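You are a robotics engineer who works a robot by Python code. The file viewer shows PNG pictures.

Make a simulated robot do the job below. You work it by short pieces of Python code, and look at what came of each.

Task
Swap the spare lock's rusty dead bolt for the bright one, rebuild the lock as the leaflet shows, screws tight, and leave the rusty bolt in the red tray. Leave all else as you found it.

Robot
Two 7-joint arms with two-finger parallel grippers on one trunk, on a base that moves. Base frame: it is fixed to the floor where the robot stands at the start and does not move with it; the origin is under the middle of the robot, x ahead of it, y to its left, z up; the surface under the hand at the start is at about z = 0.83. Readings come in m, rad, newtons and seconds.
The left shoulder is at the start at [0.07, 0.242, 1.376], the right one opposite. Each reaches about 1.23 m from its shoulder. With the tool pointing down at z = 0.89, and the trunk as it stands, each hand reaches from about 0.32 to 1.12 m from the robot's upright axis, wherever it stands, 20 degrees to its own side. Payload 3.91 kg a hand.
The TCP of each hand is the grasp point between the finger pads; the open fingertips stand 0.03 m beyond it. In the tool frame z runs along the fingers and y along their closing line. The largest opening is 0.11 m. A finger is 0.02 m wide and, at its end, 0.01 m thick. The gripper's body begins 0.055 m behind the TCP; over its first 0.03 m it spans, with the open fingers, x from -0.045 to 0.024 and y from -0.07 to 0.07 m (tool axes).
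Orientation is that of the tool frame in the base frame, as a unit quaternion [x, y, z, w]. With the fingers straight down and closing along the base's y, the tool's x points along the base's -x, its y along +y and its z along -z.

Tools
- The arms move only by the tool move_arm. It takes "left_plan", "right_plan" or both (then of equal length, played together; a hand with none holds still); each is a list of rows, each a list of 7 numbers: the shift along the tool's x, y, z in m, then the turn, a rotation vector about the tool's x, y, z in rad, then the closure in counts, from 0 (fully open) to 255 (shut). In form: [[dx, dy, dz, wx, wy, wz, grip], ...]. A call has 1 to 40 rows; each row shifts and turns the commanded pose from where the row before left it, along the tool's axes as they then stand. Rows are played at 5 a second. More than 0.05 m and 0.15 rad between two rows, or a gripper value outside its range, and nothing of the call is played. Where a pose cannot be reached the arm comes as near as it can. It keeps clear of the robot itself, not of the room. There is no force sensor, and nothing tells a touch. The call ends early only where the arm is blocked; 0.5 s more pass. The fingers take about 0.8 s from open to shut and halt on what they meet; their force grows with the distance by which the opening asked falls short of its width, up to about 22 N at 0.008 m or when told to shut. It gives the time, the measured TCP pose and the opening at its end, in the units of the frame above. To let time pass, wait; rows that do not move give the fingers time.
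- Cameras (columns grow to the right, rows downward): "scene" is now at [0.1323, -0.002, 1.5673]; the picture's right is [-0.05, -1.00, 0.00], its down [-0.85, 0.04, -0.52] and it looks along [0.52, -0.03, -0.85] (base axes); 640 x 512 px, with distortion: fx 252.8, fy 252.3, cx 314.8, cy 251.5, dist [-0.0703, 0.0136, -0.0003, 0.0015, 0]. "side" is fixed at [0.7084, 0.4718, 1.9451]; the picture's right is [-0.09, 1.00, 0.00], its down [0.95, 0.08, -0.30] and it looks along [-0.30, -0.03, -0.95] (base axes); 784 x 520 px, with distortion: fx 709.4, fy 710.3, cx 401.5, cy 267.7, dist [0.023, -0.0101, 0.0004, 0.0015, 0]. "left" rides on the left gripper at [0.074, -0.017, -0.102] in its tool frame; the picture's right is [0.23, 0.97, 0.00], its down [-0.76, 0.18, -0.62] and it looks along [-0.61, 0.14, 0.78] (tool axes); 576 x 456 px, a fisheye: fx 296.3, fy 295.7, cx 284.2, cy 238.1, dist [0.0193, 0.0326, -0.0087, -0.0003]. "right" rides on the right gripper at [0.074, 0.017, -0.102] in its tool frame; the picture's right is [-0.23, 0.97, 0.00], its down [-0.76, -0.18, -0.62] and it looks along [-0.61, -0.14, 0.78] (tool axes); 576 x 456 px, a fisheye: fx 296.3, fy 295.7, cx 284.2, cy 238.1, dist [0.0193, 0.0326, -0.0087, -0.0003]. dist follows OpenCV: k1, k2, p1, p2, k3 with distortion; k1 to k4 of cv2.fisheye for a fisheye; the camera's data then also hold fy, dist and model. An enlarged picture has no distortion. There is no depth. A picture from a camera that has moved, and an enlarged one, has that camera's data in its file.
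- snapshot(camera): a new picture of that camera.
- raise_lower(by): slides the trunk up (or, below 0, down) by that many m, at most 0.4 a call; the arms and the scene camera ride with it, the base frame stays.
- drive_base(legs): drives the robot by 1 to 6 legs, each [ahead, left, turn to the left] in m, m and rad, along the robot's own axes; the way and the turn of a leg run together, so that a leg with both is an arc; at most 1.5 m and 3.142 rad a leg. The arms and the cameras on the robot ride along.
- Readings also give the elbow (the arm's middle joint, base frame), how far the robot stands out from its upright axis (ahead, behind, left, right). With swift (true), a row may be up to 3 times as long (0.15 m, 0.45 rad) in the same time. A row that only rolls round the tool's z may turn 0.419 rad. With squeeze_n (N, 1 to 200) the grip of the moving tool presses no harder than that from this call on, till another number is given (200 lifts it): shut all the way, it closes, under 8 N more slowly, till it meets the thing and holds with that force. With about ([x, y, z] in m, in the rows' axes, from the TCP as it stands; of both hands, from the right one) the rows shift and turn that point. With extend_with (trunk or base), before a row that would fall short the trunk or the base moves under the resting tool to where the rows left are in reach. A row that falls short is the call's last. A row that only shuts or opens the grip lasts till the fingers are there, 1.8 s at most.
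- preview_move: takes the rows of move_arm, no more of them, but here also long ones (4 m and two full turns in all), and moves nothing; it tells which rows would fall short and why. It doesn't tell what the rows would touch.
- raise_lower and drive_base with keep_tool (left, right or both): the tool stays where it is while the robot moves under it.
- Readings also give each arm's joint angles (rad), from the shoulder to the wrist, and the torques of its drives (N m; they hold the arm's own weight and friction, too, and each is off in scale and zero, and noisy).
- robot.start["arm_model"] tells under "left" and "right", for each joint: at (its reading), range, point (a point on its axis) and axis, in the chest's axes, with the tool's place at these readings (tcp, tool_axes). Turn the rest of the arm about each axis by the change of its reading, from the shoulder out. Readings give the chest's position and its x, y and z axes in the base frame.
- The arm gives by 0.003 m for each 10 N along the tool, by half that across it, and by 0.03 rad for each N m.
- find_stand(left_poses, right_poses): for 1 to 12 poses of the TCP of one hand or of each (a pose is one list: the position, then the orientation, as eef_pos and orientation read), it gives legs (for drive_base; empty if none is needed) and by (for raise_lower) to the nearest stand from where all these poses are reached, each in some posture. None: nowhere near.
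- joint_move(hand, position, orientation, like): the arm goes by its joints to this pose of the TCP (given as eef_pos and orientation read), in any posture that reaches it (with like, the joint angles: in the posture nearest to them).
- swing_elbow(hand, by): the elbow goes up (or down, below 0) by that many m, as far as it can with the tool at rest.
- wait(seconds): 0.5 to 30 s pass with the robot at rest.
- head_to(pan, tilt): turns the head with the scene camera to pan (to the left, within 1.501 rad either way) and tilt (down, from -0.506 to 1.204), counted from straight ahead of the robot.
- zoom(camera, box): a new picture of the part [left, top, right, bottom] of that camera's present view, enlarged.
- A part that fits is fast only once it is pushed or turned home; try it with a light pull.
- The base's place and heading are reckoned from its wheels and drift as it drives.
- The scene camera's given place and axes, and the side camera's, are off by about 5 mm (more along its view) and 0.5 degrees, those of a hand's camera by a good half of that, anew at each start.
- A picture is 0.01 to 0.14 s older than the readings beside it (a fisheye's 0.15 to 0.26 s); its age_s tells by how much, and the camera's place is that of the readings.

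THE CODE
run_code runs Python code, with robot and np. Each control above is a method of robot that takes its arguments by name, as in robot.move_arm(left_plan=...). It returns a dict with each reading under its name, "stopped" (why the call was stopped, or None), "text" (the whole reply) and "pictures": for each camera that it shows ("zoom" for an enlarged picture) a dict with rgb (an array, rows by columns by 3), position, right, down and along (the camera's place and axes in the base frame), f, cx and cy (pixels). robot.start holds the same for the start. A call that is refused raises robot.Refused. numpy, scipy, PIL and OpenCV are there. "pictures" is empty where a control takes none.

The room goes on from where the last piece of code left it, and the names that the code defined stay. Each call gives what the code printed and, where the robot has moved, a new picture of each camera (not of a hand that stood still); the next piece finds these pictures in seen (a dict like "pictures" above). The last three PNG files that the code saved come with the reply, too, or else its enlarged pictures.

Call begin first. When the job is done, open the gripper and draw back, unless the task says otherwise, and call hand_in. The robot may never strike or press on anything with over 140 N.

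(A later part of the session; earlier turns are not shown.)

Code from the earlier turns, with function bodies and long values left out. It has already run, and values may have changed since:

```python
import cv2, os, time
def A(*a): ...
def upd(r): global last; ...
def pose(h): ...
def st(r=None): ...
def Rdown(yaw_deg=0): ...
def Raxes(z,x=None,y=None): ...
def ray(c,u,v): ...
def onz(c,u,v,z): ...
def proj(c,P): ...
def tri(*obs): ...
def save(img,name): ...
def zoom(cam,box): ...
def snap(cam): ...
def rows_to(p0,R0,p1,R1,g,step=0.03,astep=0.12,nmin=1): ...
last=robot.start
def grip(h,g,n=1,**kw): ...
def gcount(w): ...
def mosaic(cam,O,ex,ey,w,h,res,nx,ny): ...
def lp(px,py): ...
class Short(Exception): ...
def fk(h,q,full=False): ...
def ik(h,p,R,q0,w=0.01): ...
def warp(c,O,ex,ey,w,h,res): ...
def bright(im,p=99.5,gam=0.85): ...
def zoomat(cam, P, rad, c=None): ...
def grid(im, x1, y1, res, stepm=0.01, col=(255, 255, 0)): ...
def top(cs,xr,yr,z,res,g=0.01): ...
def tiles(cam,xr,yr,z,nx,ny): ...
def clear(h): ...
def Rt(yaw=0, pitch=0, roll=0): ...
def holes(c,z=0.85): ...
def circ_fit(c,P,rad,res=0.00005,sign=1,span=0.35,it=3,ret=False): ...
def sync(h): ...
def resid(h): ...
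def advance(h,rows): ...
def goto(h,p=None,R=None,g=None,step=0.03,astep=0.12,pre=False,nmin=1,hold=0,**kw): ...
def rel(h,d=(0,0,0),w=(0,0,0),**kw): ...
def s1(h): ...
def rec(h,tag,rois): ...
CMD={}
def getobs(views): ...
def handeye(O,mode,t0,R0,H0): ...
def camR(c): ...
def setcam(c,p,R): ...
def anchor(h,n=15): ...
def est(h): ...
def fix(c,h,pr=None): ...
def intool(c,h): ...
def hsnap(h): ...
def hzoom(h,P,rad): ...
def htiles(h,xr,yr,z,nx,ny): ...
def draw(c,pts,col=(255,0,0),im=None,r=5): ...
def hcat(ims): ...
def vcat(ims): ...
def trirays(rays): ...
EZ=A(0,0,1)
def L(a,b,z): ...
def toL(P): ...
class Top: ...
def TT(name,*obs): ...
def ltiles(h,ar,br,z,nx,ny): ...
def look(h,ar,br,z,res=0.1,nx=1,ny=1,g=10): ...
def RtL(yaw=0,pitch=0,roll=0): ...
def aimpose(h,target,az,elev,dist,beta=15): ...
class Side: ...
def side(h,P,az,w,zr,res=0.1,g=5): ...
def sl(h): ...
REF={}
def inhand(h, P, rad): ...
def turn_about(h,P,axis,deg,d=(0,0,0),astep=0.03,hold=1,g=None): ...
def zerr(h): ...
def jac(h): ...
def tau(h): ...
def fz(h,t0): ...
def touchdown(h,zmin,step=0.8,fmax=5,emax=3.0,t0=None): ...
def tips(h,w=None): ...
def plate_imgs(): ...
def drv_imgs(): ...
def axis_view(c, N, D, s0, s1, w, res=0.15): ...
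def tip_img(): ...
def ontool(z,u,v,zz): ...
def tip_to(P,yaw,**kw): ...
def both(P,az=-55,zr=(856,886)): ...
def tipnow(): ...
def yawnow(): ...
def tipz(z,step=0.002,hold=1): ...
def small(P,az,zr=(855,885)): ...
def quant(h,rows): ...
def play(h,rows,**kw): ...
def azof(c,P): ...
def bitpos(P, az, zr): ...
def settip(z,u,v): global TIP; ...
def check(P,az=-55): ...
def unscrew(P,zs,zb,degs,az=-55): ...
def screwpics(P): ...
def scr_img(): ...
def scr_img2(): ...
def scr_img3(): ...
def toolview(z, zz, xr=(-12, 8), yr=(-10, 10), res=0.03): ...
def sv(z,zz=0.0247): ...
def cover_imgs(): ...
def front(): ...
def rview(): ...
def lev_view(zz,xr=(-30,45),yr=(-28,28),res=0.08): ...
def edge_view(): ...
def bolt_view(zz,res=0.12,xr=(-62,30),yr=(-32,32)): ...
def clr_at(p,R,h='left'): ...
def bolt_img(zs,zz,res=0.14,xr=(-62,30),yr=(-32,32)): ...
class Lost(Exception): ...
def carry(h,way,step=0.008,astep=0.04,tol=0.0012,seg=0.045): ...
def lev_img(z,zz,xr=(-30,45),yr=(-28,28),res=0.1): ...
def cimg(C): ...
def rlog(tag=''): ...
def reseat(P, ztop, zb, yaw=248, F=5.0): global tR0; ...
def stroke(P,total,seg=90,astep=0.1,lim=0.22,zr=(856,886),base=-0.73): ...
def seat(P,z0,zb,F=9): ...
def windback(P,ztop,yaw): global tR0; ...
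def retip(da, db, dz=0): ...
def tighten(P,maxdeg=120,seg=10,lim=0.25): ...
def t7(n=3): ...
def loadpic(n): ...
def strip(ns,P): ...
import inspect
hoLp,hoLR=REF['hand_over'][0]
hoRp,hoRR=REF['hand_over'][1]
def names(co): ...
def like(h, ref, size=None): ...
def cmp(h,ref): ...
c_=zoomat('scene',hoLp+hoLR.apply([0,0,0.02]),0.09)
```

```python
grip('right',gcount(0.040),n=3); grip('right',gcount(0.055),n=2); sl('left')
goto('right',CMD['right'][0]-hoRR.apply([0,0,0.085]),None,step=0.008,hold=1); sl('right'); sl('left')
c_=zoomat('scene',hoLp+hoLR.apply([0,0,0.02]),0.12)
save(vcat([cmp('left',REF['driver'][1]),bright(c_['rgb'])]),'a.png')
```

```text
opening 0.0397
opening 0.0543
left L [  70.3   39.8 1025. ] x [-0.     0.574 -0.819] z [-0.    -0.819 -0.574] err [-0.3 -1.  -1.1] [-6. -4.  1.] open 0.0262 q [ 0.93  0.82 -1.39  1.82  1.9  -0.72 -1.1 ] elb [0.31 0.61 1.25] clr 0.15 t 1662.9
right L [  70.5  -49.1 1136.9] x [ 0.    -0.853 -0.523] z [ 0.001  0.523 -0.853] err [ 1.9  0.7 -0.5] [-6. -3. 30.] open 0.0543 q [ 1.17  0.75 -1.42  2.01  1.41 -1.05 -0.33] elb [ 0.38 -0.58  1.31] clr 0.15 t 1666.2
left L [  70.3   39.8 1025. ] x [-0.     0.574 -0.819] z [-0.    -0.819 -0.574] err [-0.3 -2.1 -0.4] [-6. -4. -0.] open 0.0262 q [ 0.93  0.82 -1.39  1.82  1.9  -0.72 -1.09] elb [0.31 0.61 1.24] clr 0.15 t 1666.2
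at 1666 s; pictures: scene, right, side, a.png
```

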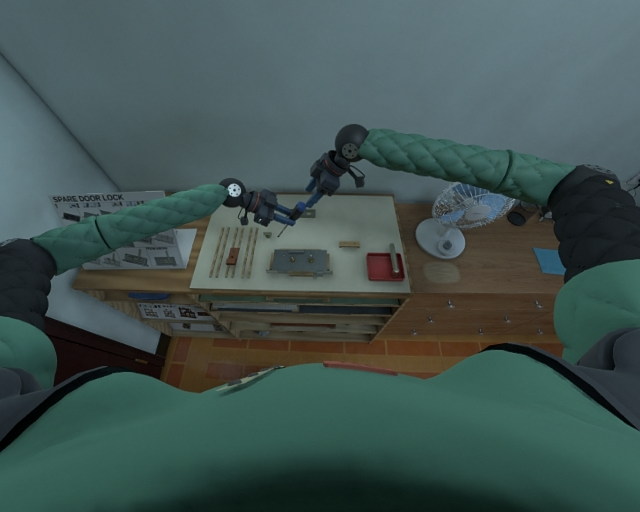

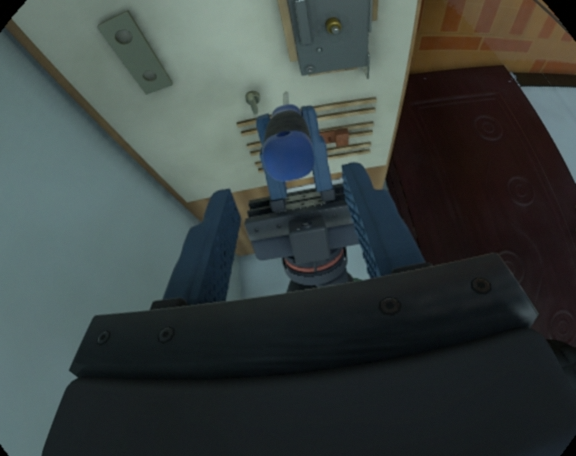

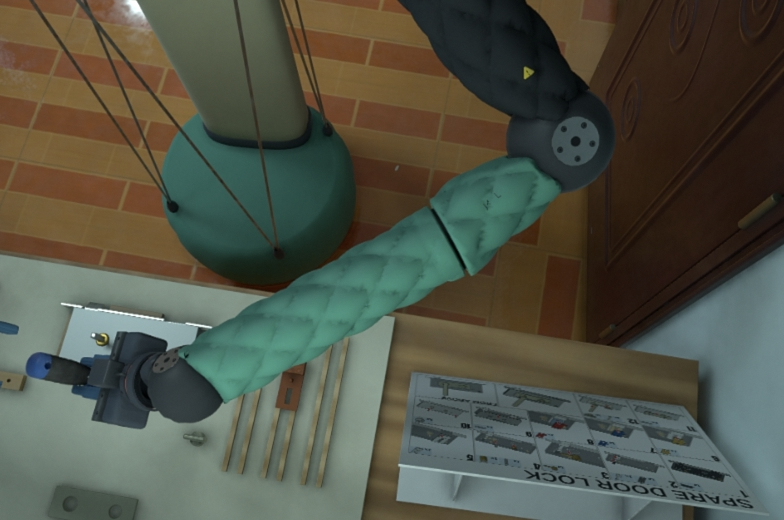

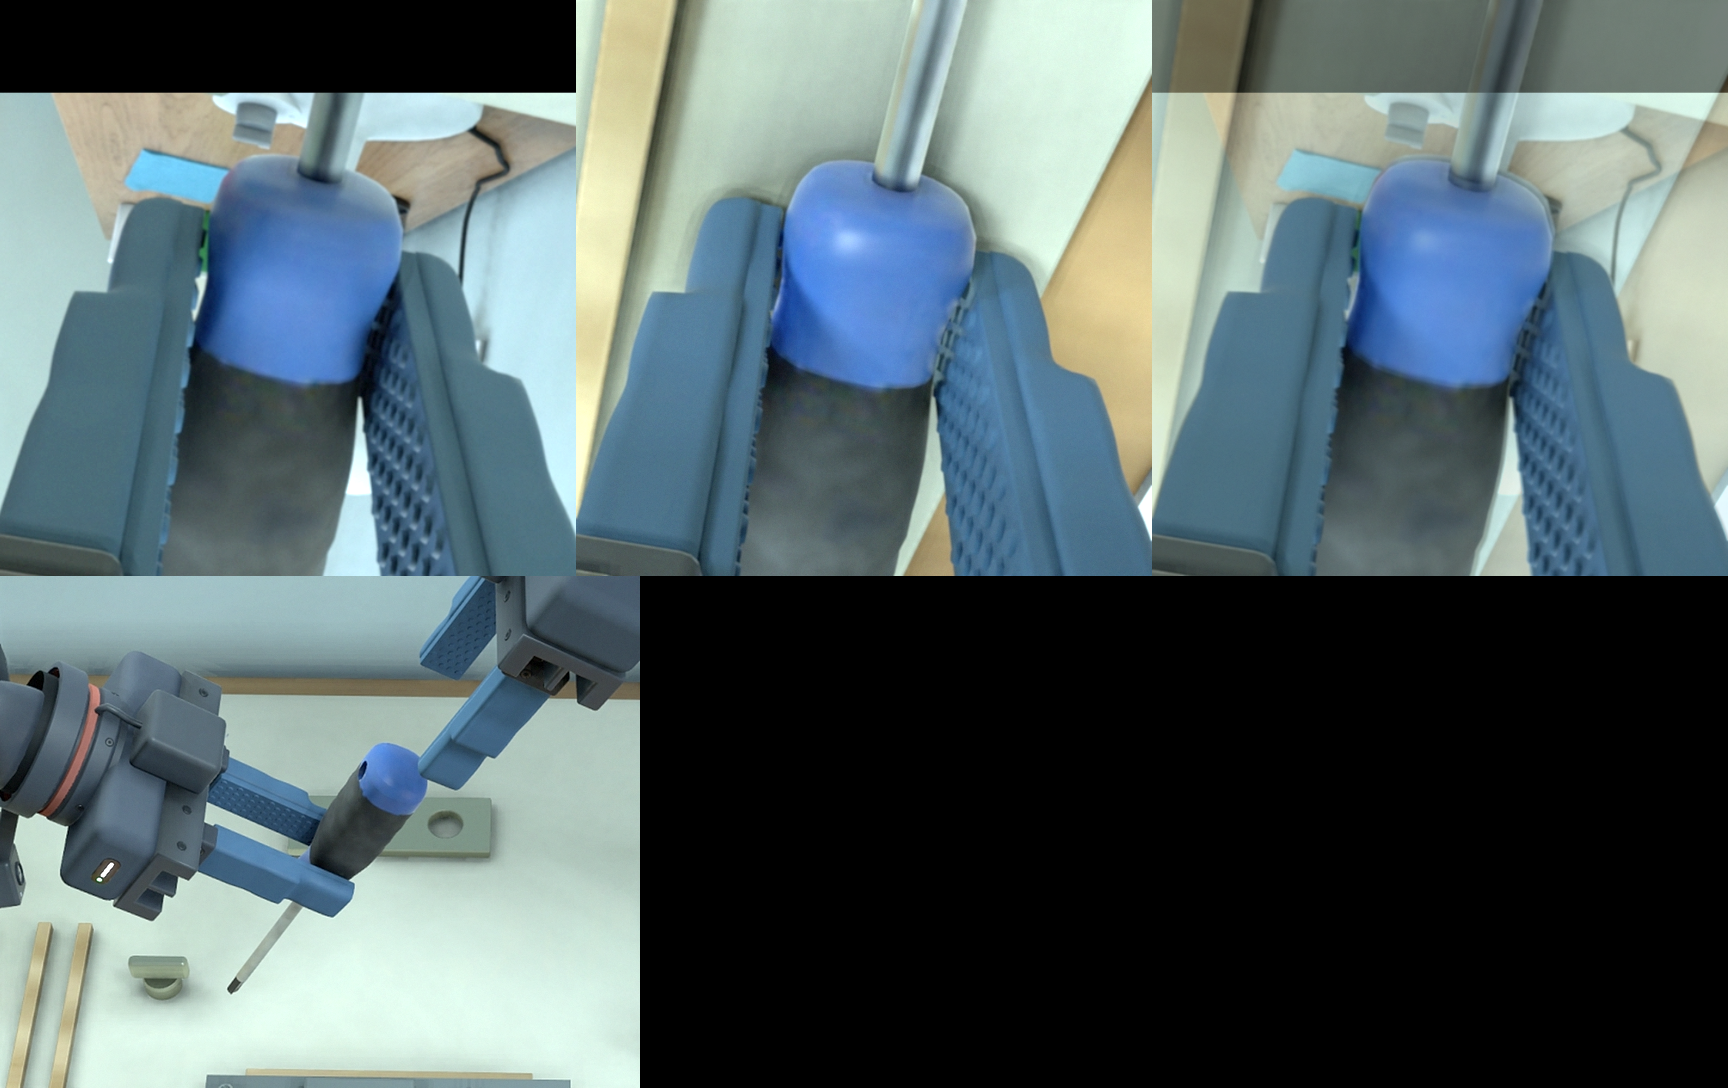

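```python
goto('right',L(50,-150,1140),RtL(90),step=0.012,astep=0.06); sl('right')
goto('right',L(0,-230,1080),RtL(0),step=0.012,astep=0.1); sl('right')
drp,drR=REF['driver_rest']
carry('left',[(L(80,110,1010),RtL(-90,20)),(L(86,180,980),RtL(-45,0)),(L(86,260,960),drR)],step=0.008,astep=0.04); sl('left')
carry('left',[(drp-drR.apply([0,0,0.05]),drR)],step=0.008); sl('left')
save(vcat([cmp('left',REF['driver'][1]),cmp('left',REF['driver'][0])]),'a.png')
```

```text
right L [  50. -150. 1140.] x [-0. -1.  0.] z [-0. -0. -1.] err [ 5.3 -0.5  0.2] [-4. -2. 28.] open 0.0543 q [ 1.33  0.78 -1.57  2.07  1.33 -1.51 -0.22] elb [ 0.39 -0.59  1.38] clr 0.19 t 1668.7
right L [  -0. -230. 1080.] x [-1.  0.  0.] z [-0. -0. -1.] err [ 6.8 -1.7 -0.1] [-4.  4. 33.] open 0.0543 q [ 1.13  0.94 -1.49  2.17  1.2  -1.49  1.28] elb [ 0.31 -0.66  1.33] clr 0.17 t 1672.7
left L [ 86. 260. 960.] x [-0.997 -0.081  0.   ] z [-0.011  0.139 -0.99 ] err [-0.1  0.5  0.6] [-1. -4.  1.] open 0.0262 q [ 1.15  0.86 -1.64  1.79  1.12 -1.37  1.02] elb [0.34 0.63 1.32] clr 0.13 t 1690.5
left L [ 86.8 357.9 923.8] x [-0.997 -0.081  0.   ] z [-0.011  0.139 -0.99 ] err [-0.9  0.4 -1. ] [-1. -5.  3.] open 0.0262 q [ 1.11  0.96 -1.64  1.7   1.12 -1.27  0.87] elb [0.3  0.66 1.32] clr 0.05 t 1695.3
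at 1695 s; pictures: scene, right, left, side, a.png
```

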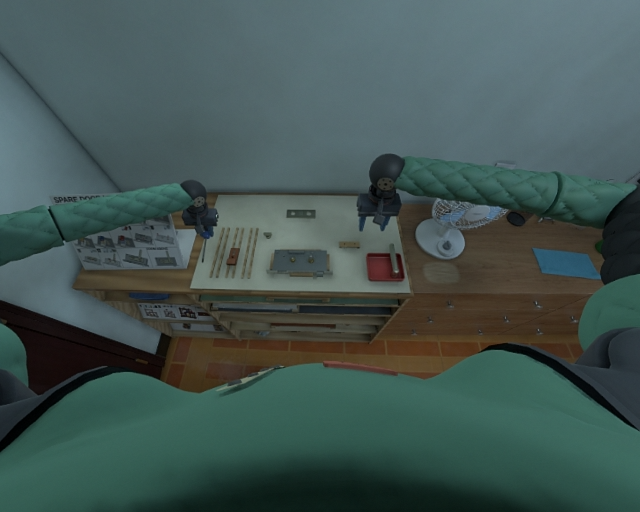

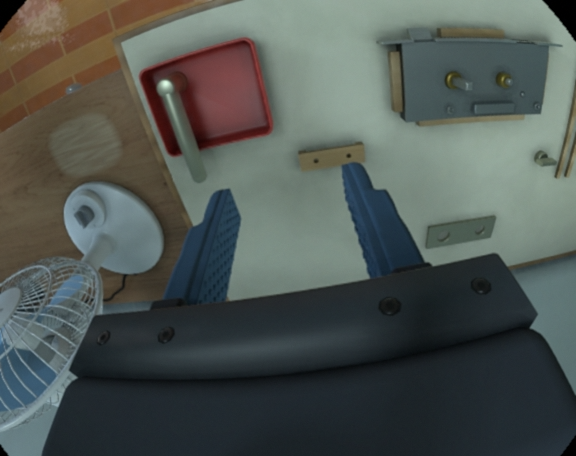

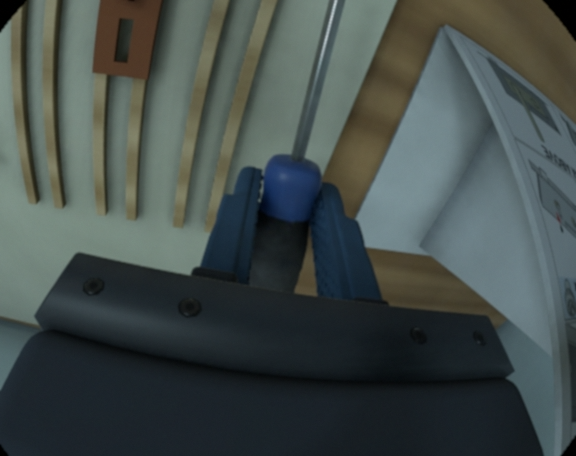

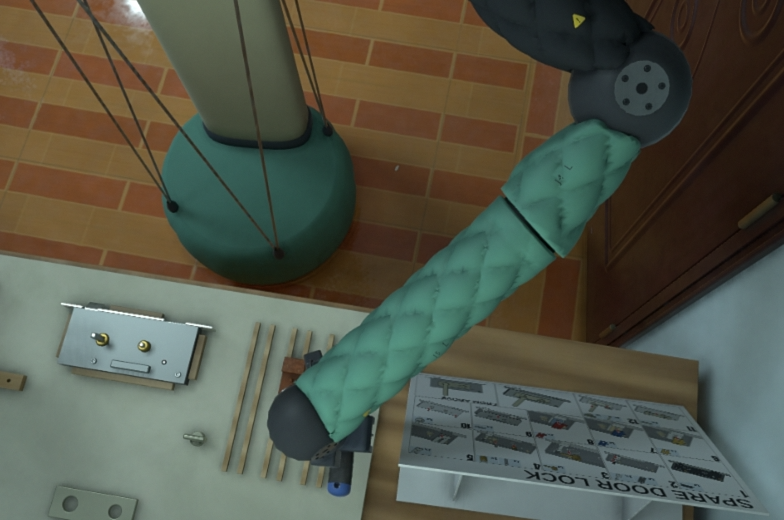

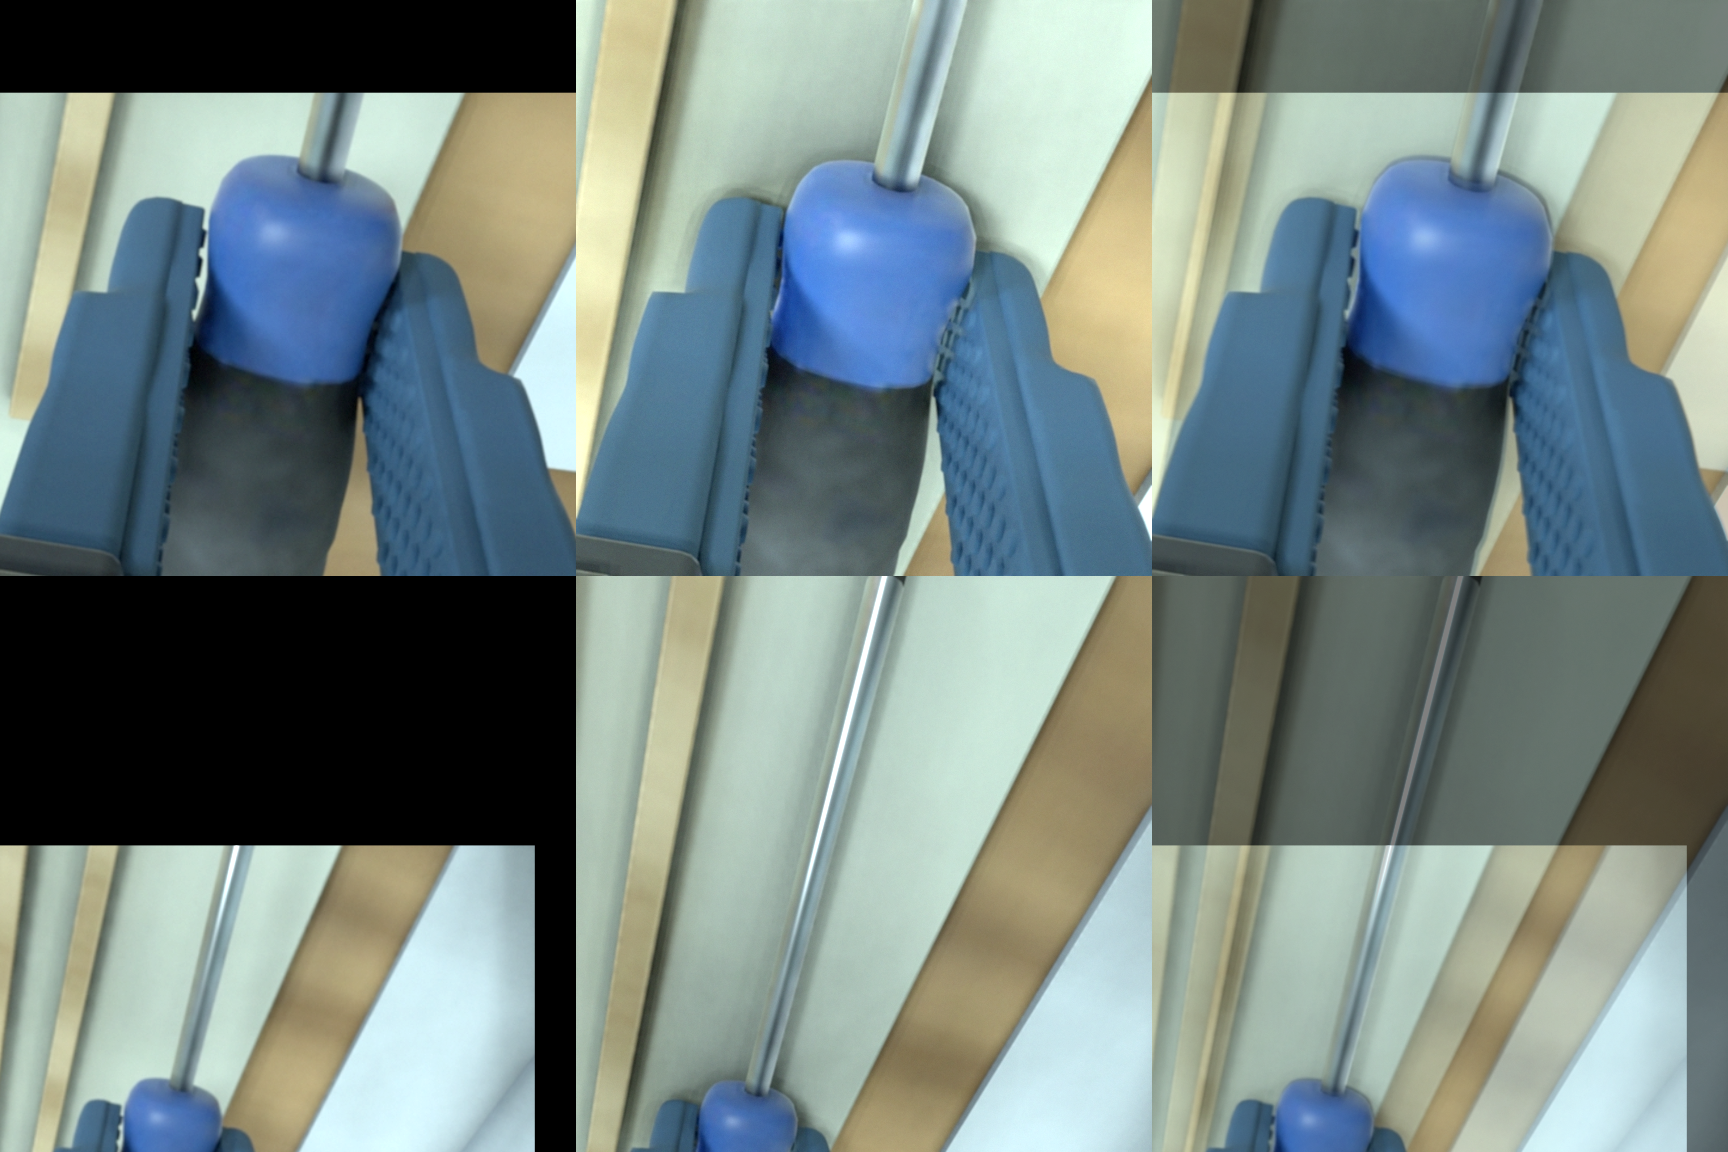

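```python
carry('left',[(drp-drR.apply([0,0,0.005]),drR)],step=0.005); goto('left',None,None,hold=2); sl('left')
t0=tau('left')
for dz_ in [3,2,1,0,-0.8,-1.6]:
    goto('left',drp+EZ*dz_/1000,drR,step=0.001,hold=2); f_=fz('left',t0); e_=zerr('left'); print(dz_,round(f_,1),round(e_,1),last['left_opening'])
    if f_>3.5 and e_>0.5: break
save(vcat([cmp('left',REF['driver'][1]),cmp('left',REF['driver'][0])]),'a.png')
```

```text
left L [ 86.3 364.1 879.3] x [-0.997 -0.081  0.   ] z [-0.011  0.139 -0.99 ] err [-0.1 -0.9 -0.7] [-1. -5.  3.] open 0.0262 q [ 1.08  0.93 -1.67  1.64  1.1  -1.21  0.86] elb [0.3  0.65 1.31] clr 0.03 t 1698.8
3 -0.3 -0.2 0.0262
2 0.0 0.4 0.0262
1 -0.7 0.2 0.0262
0 -0.2 0.2 0.0262
-0.8 0.4 -1.0 0.0262
-1.6 -0.1 0.1 0.0262
at 1704 s; pictures: scene, left, side, a.png
```

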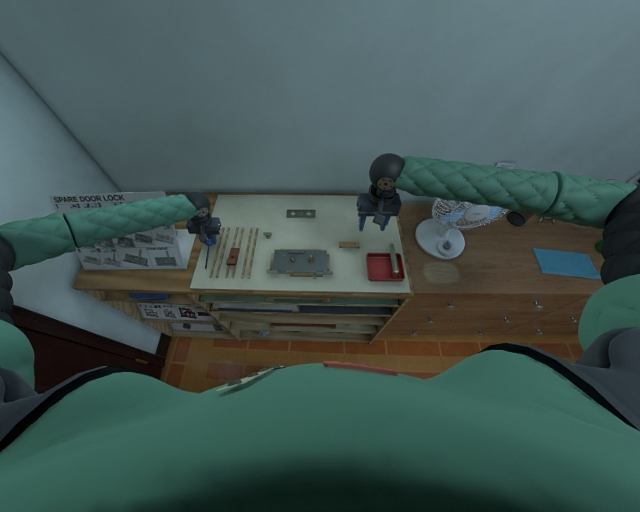

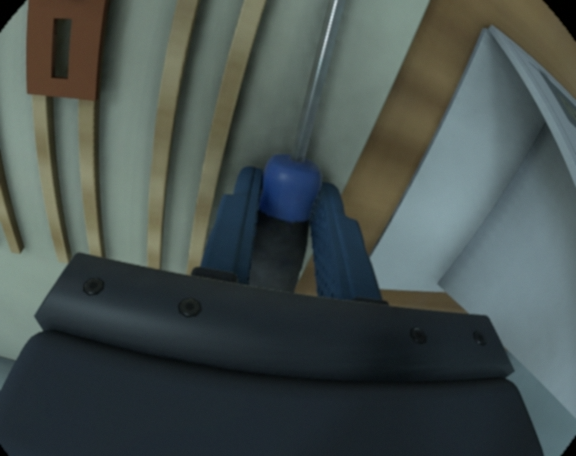

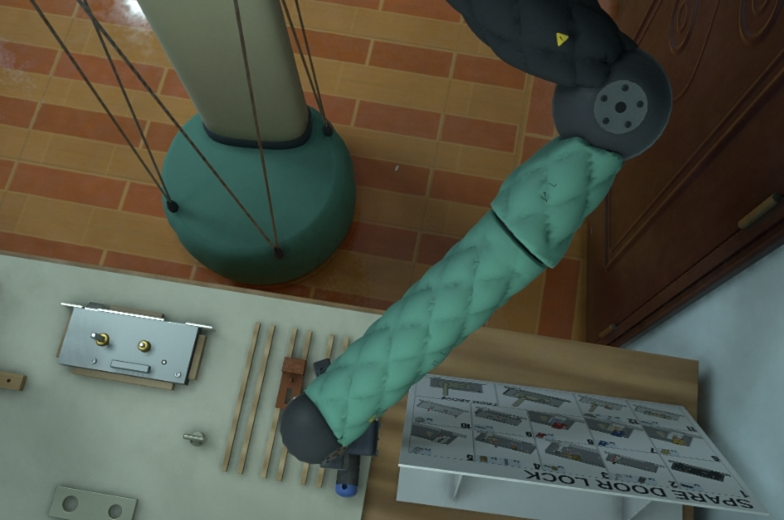

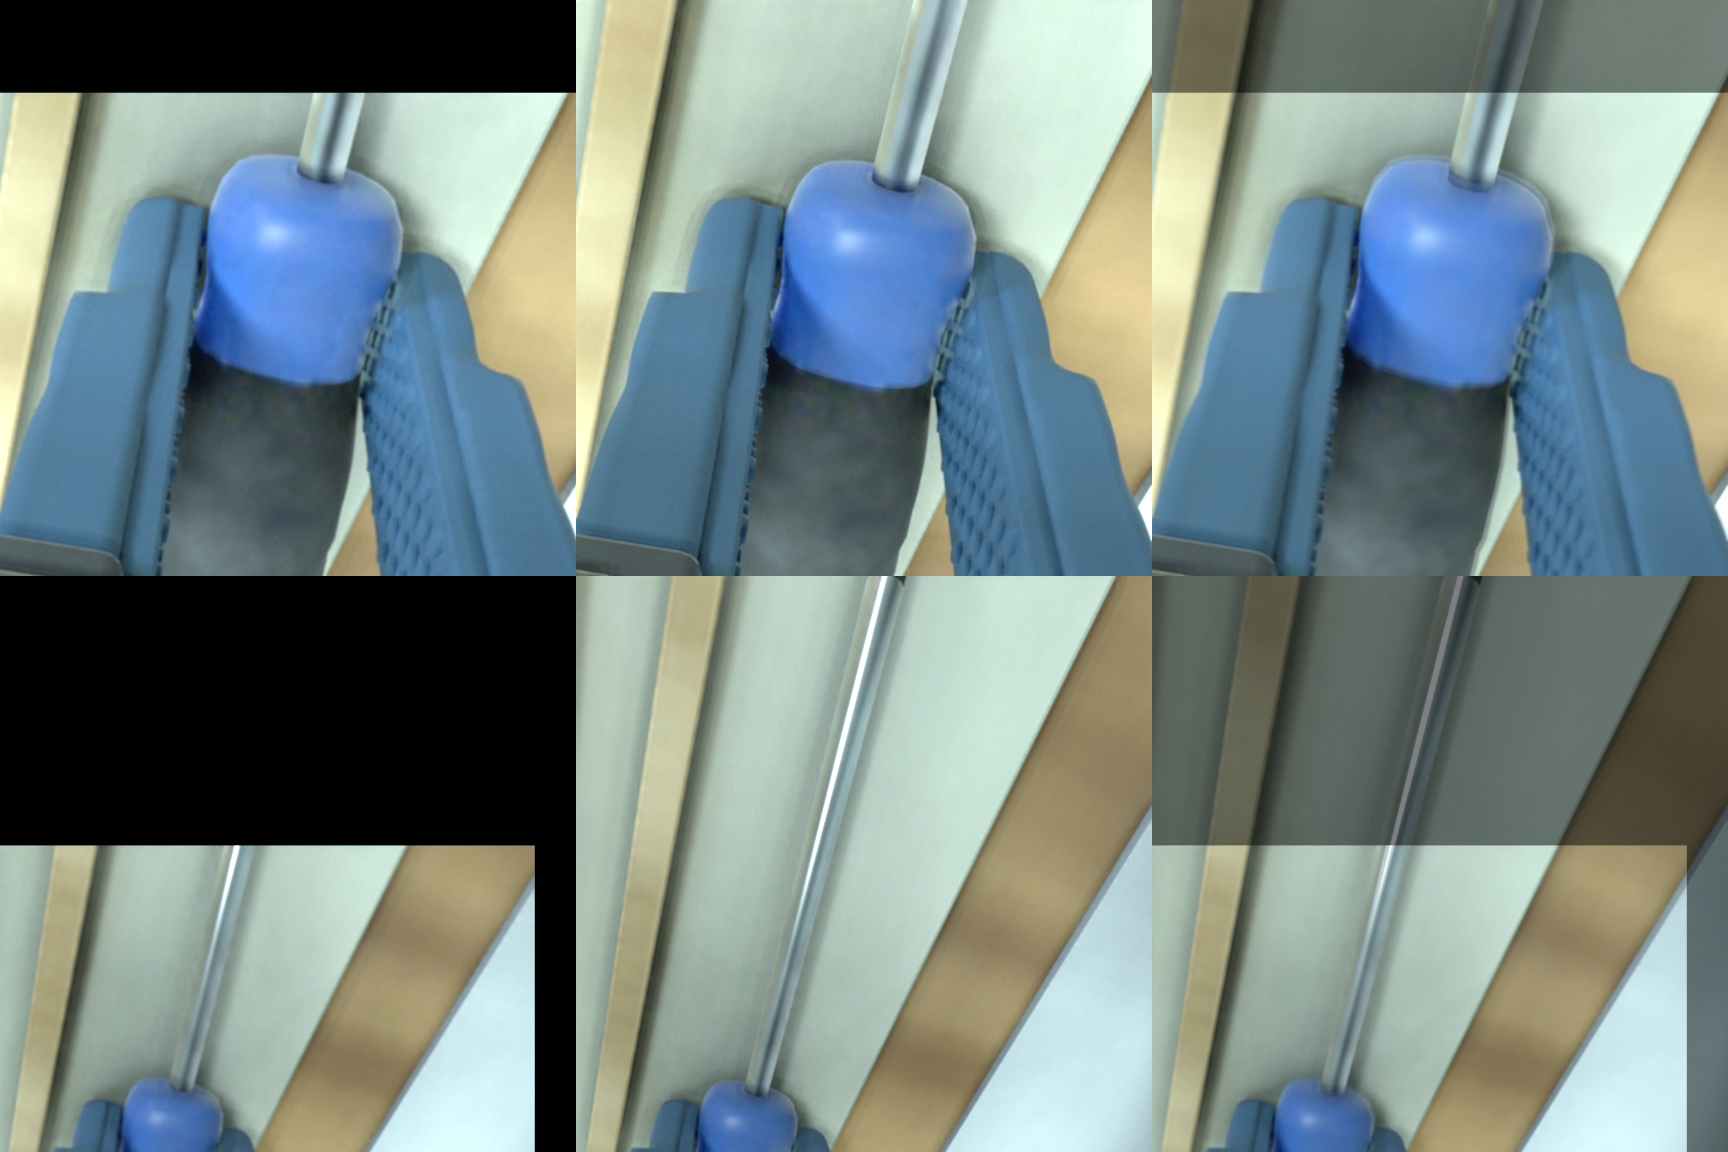

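```python
goto('left',drp-EZ*0.0022,drR,step=0.001,hold=2); print(fz('left',t0),zerr('left'))
grip('left',gcount(0.030),n=4); a1=bright(like('left',REF['driver'][1]))
grip('left',gcount(0.039),n=4); upd(robot.wait(seconds=1)); a2=bright(like('left',REF['driver'][1]))
save(hcat([a1,a2,bright(REF['driver'][1]['rgb'])]),'a.png')
```

```text
-0.5658425911507957 0.6950746017941878
opening 0.0301
opening 0.0394
at 1708 s; pictures: scene, left, side, a.png
```

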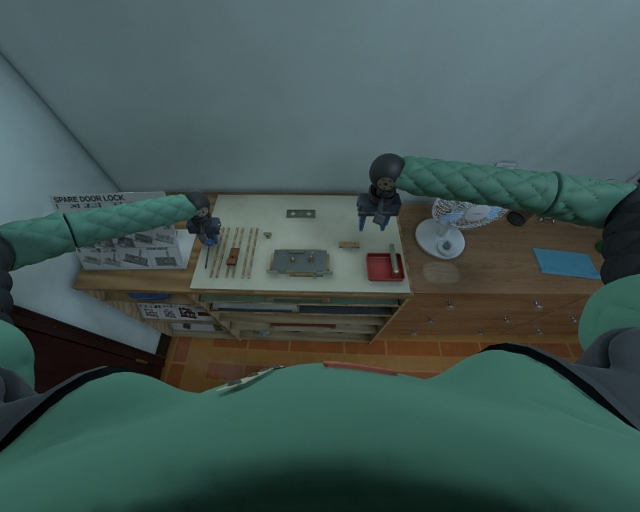

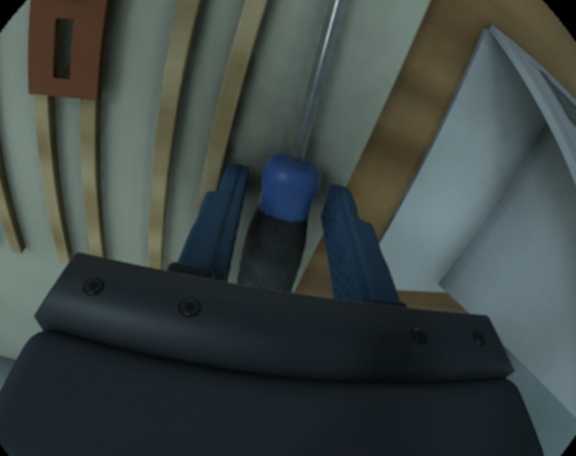

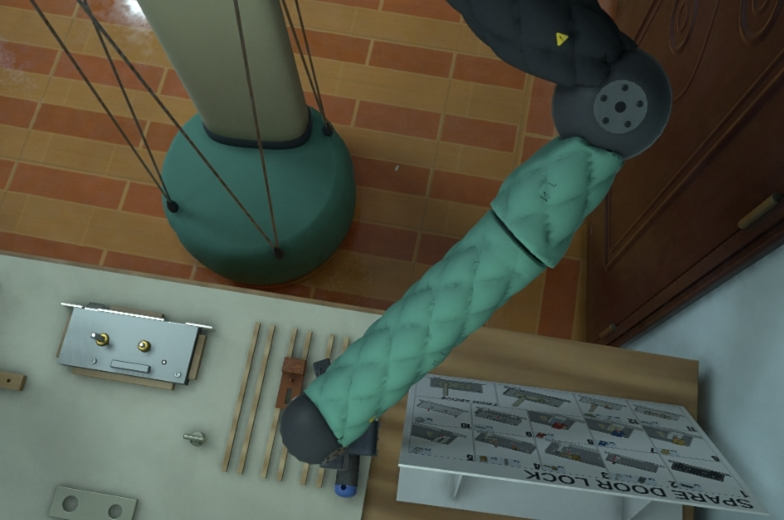

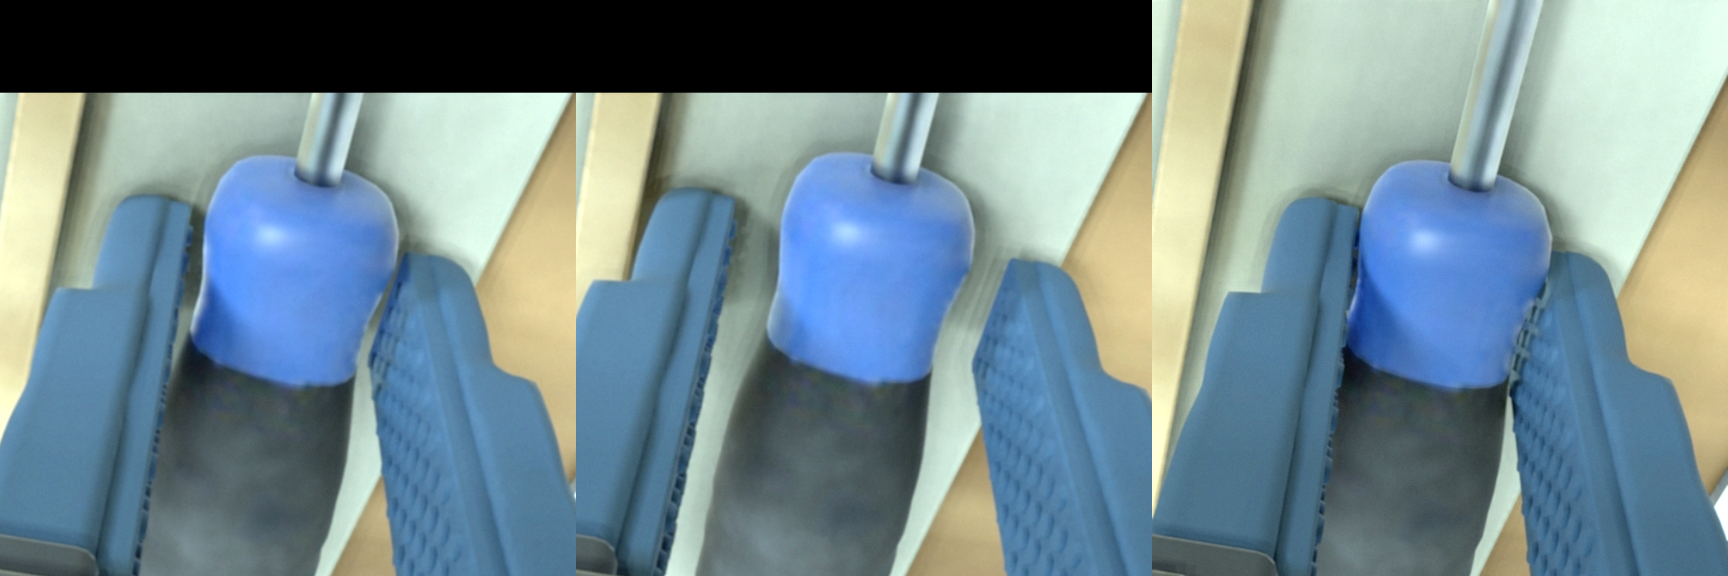

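```python
goto('left',drp-drR.apply([0,0,0.07]),drR,step=0.007); 
goto('left',L(86,260,970),RtL(0),step=0.012,astep=0.06); sl('left')
plp,plR=REF['plate_rest']; print(toL(plp), plR.as_matrix().round(2)); print(toL(REF['plate_pose'][0]))
goto('left',L(200,60,970),RtL(-90),g=gcount(0.058),step=0.014,astep=0.08)
goto('left',plp+EZ*0.05,plR,step=0.012,hold=2); sl('left')
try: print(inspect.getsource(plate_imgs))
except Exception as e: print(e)
print(type(REF['plate']), len(REF['plate']))
Tp=look('left',(205,275),(-90,70),846,0.15,g=10)
save(vcat([Tp.im,hcat([bright(z_['rgb']) for z_ in REF['plate']])]),'a.png')
```

```text
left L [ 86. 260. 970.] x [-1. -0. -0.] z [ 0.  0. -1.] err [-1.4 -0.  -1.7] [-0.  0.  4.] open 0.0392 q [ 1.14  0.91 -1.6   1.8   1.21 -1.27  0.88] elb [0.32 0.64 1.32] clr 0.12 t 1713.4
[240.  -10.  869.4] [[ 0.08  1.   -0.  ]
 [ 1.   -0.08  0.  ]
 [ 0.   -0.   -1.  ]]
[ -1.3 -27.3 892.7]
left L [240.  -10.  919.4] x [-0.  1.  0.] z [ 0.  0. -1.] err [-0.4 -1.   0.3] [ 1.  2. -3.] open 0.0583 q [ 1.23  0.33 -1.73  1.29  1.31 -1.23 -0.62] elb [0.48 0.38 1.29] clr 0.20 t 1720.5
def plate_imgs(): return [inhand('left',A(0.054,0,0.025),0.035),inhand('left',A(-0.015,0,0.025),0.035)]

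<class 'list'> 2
at 1721 s; pictures: scene, left, side, a.png
```

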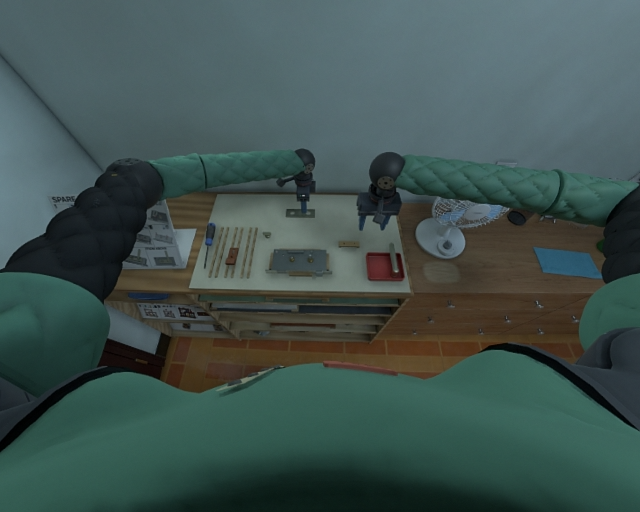

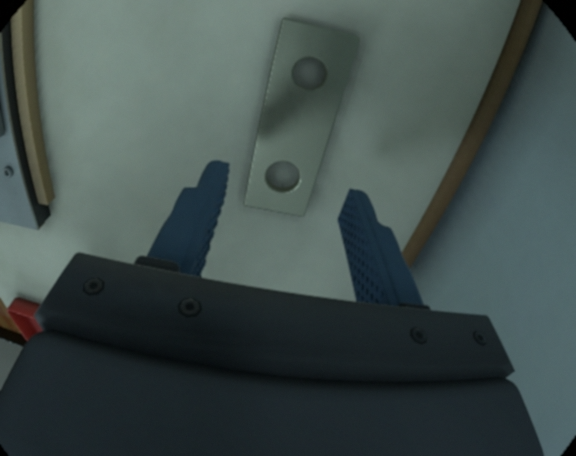

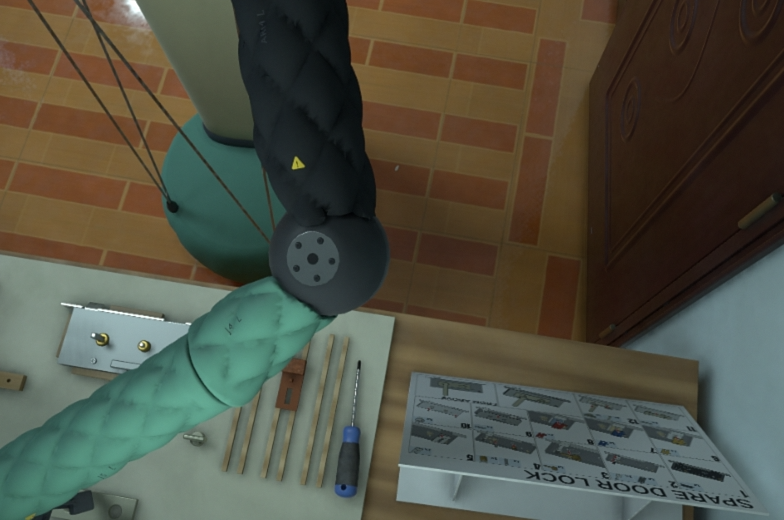

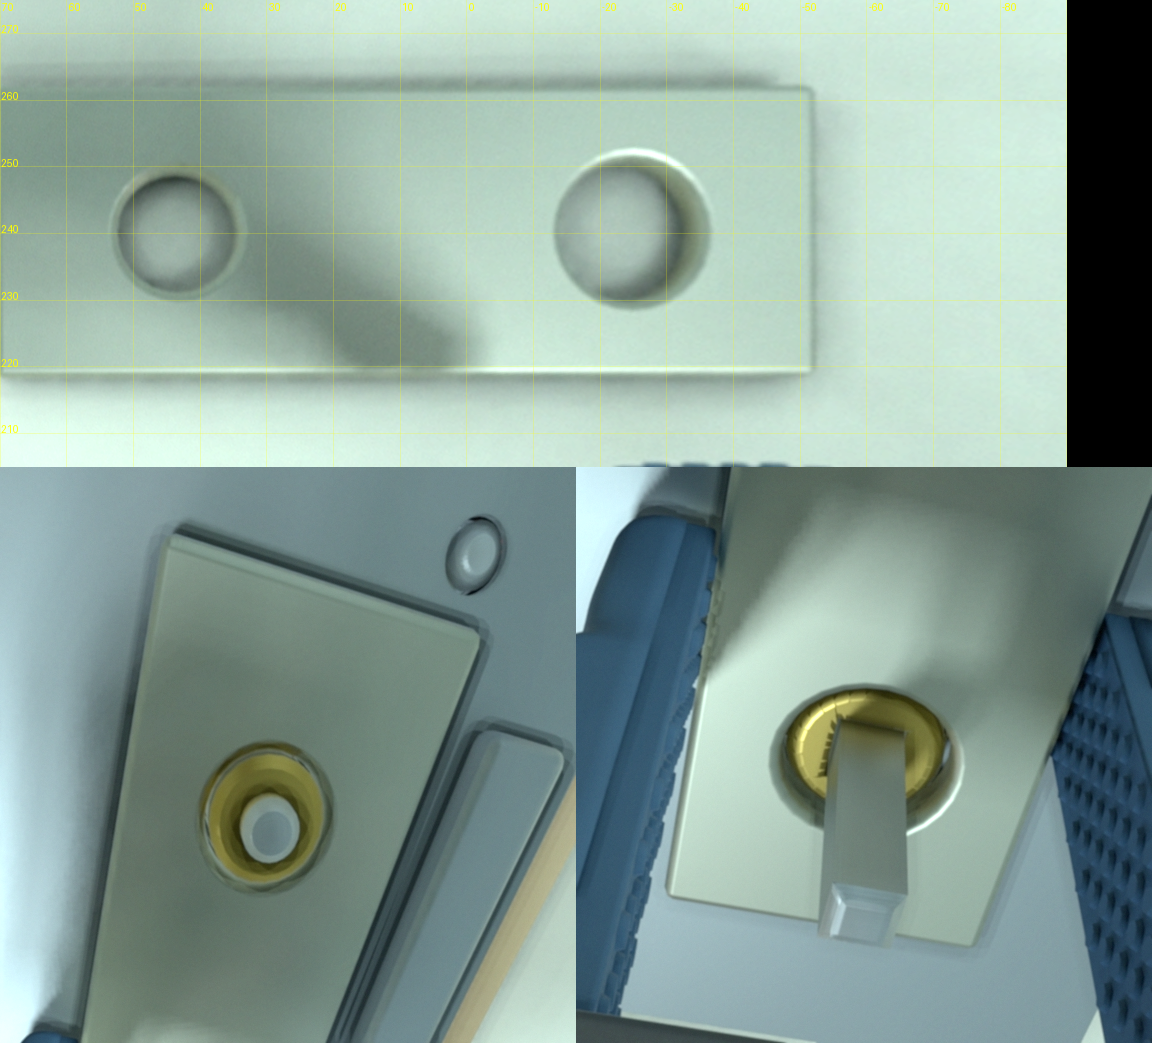

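```python
goto('left',plp+EZ*0.006,plR,step=0.007); goto('left',plp,plR,step=0.002,hold=2); sl('left')
grip('left',gcount(0.048),n=2); grip('left',255,n=4,squeeze_n=200); sl('left')
def cmp2(now,ref):
    H_,W_=ref['rgb'].shape[:2]
    u,v=np.meshgrid(np.arange(W_),np.arange(H_))
    d_=((u-ref['cx'])/ref['f'])[...,None]*np.array(ref['right'])+((v-ref['cy'])/ref['f'])[...,None]*np.array(ref['down'])+np.array(ref['along'])
    x_=d_@np.array(now['right']); y_=d_@np.array(now['down']); z_=d_@np.array(now['along'])
    a_=bright(cv2.remap(now['rgb'],(now['f']*x_/z_+now['cx']).astype(np.float32),(now['f']*y_/z_+now['cy']).astype(np.float32),cv2.INTER_LINEAR)); b_=bright(ref['rgb'])
    return hcat([a_,b_,(a_//2+b_//2)])
save(vcat([cmp2(n_,r_) for n_,r_ in zip(plate_imgs(),REF['plate'])]),'a.png')
```

```text
left L [240.  -10.  869.4] x [-0.  1.  0.] z [ 0.  0. -1.] err [ 1.2 -0.1  0.6] [ 1.  2. -3.] open 0.0583 q [ 1.18  0.3  -1.74  1.21  1.29 -1.18 -0.65] elb [0.48 0.37 1.27] clr 0.19 t 1723.4
opening 0.0485
opening 0.044
left L [240.  -10.  869.4] x [-0.  1.  0.] z [ 0.  0. -1.] err [ 0.5 -1.2  0.6] [-5. -1. -3.] open 0.044 q [ 1.18  0.3  -1.74  1.21  1.29 -1.18 -0.65] elb [0.47 0.37 1.27] clr 0.19 t 1725.6
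at 1726 s; pictures: scene, left, side, a.png
```

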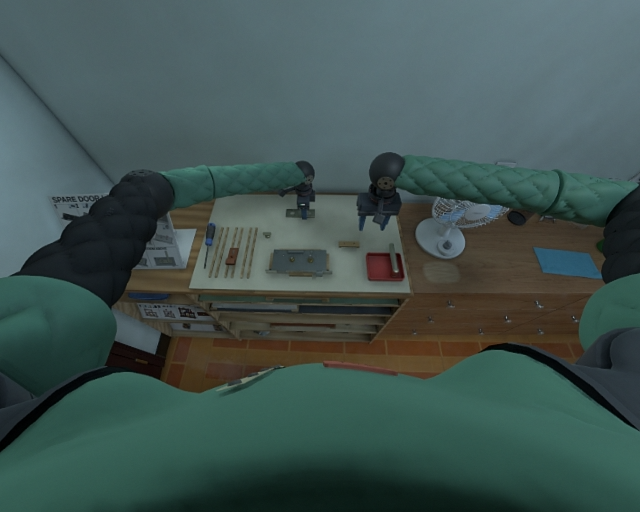

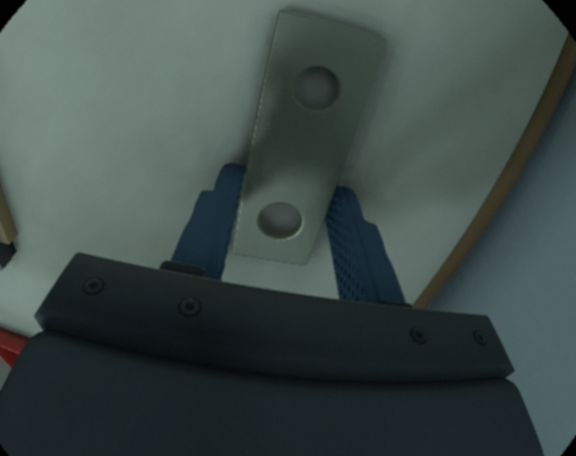

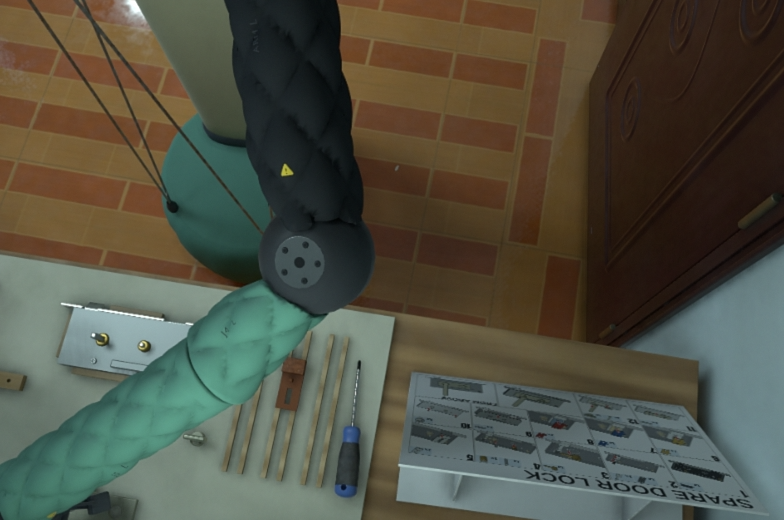

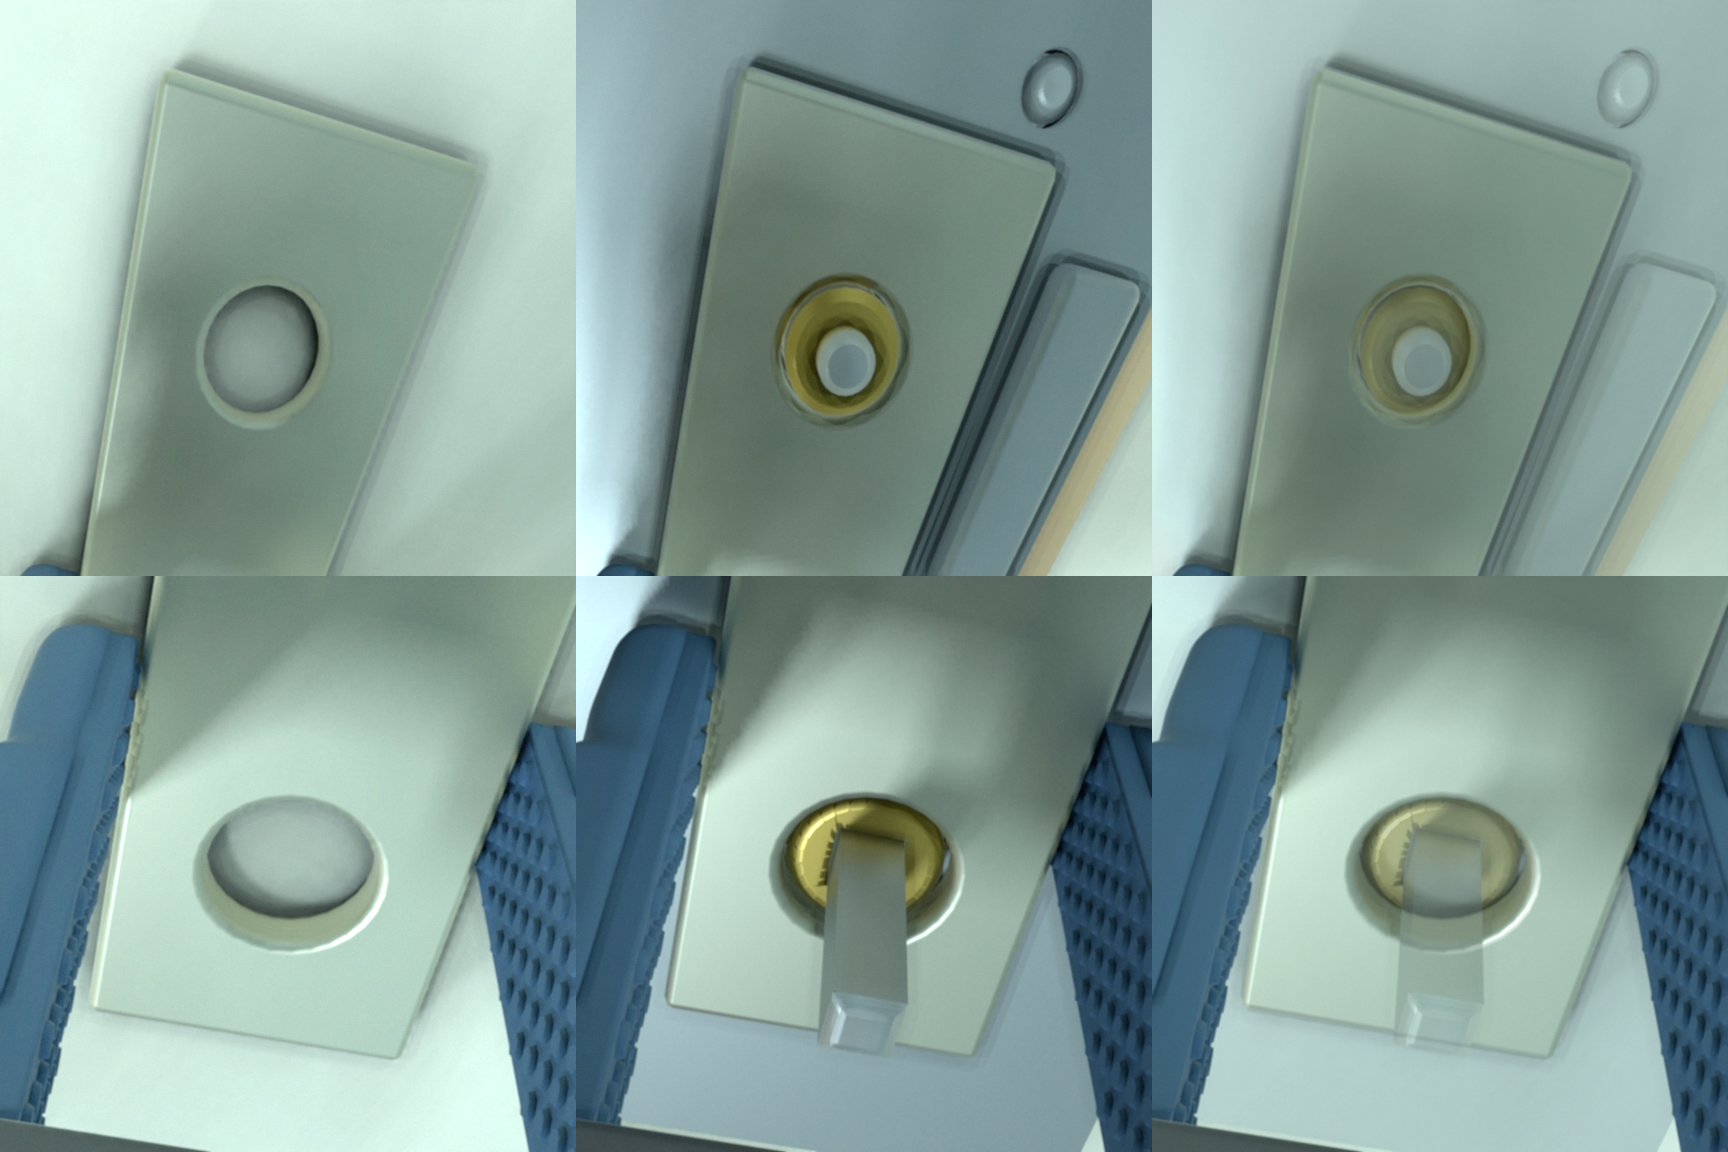

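```python
carry('left',[(plp+EZ*0.012,None)],step=0.003); 
i1=[cmp2(n_,r_) for n_,r_ in zip(plate_imgs(),REF['plate'])]
psp,psR=REF['plate_pose']
carry('left',[(L(130,-27.3,885),None),(L(110,-27.3,942),None),(L(-1.3,-26.9,942),psR)],step=0.007); goto('left',None,None,hold=3); sl('left')
save(vcat([cmp2(n_,r_) for n_,r_ in zip(plate_imgs(),REF['plate'])]),'a.png')
```

```text
left L [ -1.3 -26.9 942. ] x [-0.  1.  0.] z [ 0.  0. -1.] err [-0.5  1.5  0.8] [-5. -1. -3.] open 0.044 q [ 1.2   0.51 -1.81  1.9   1.1  -1.29 -0.16] elb [0.44 0.47 1.29] clr 0.22 t 1740.2
at 1740 s; pictures: scene, left, side, a.png
```

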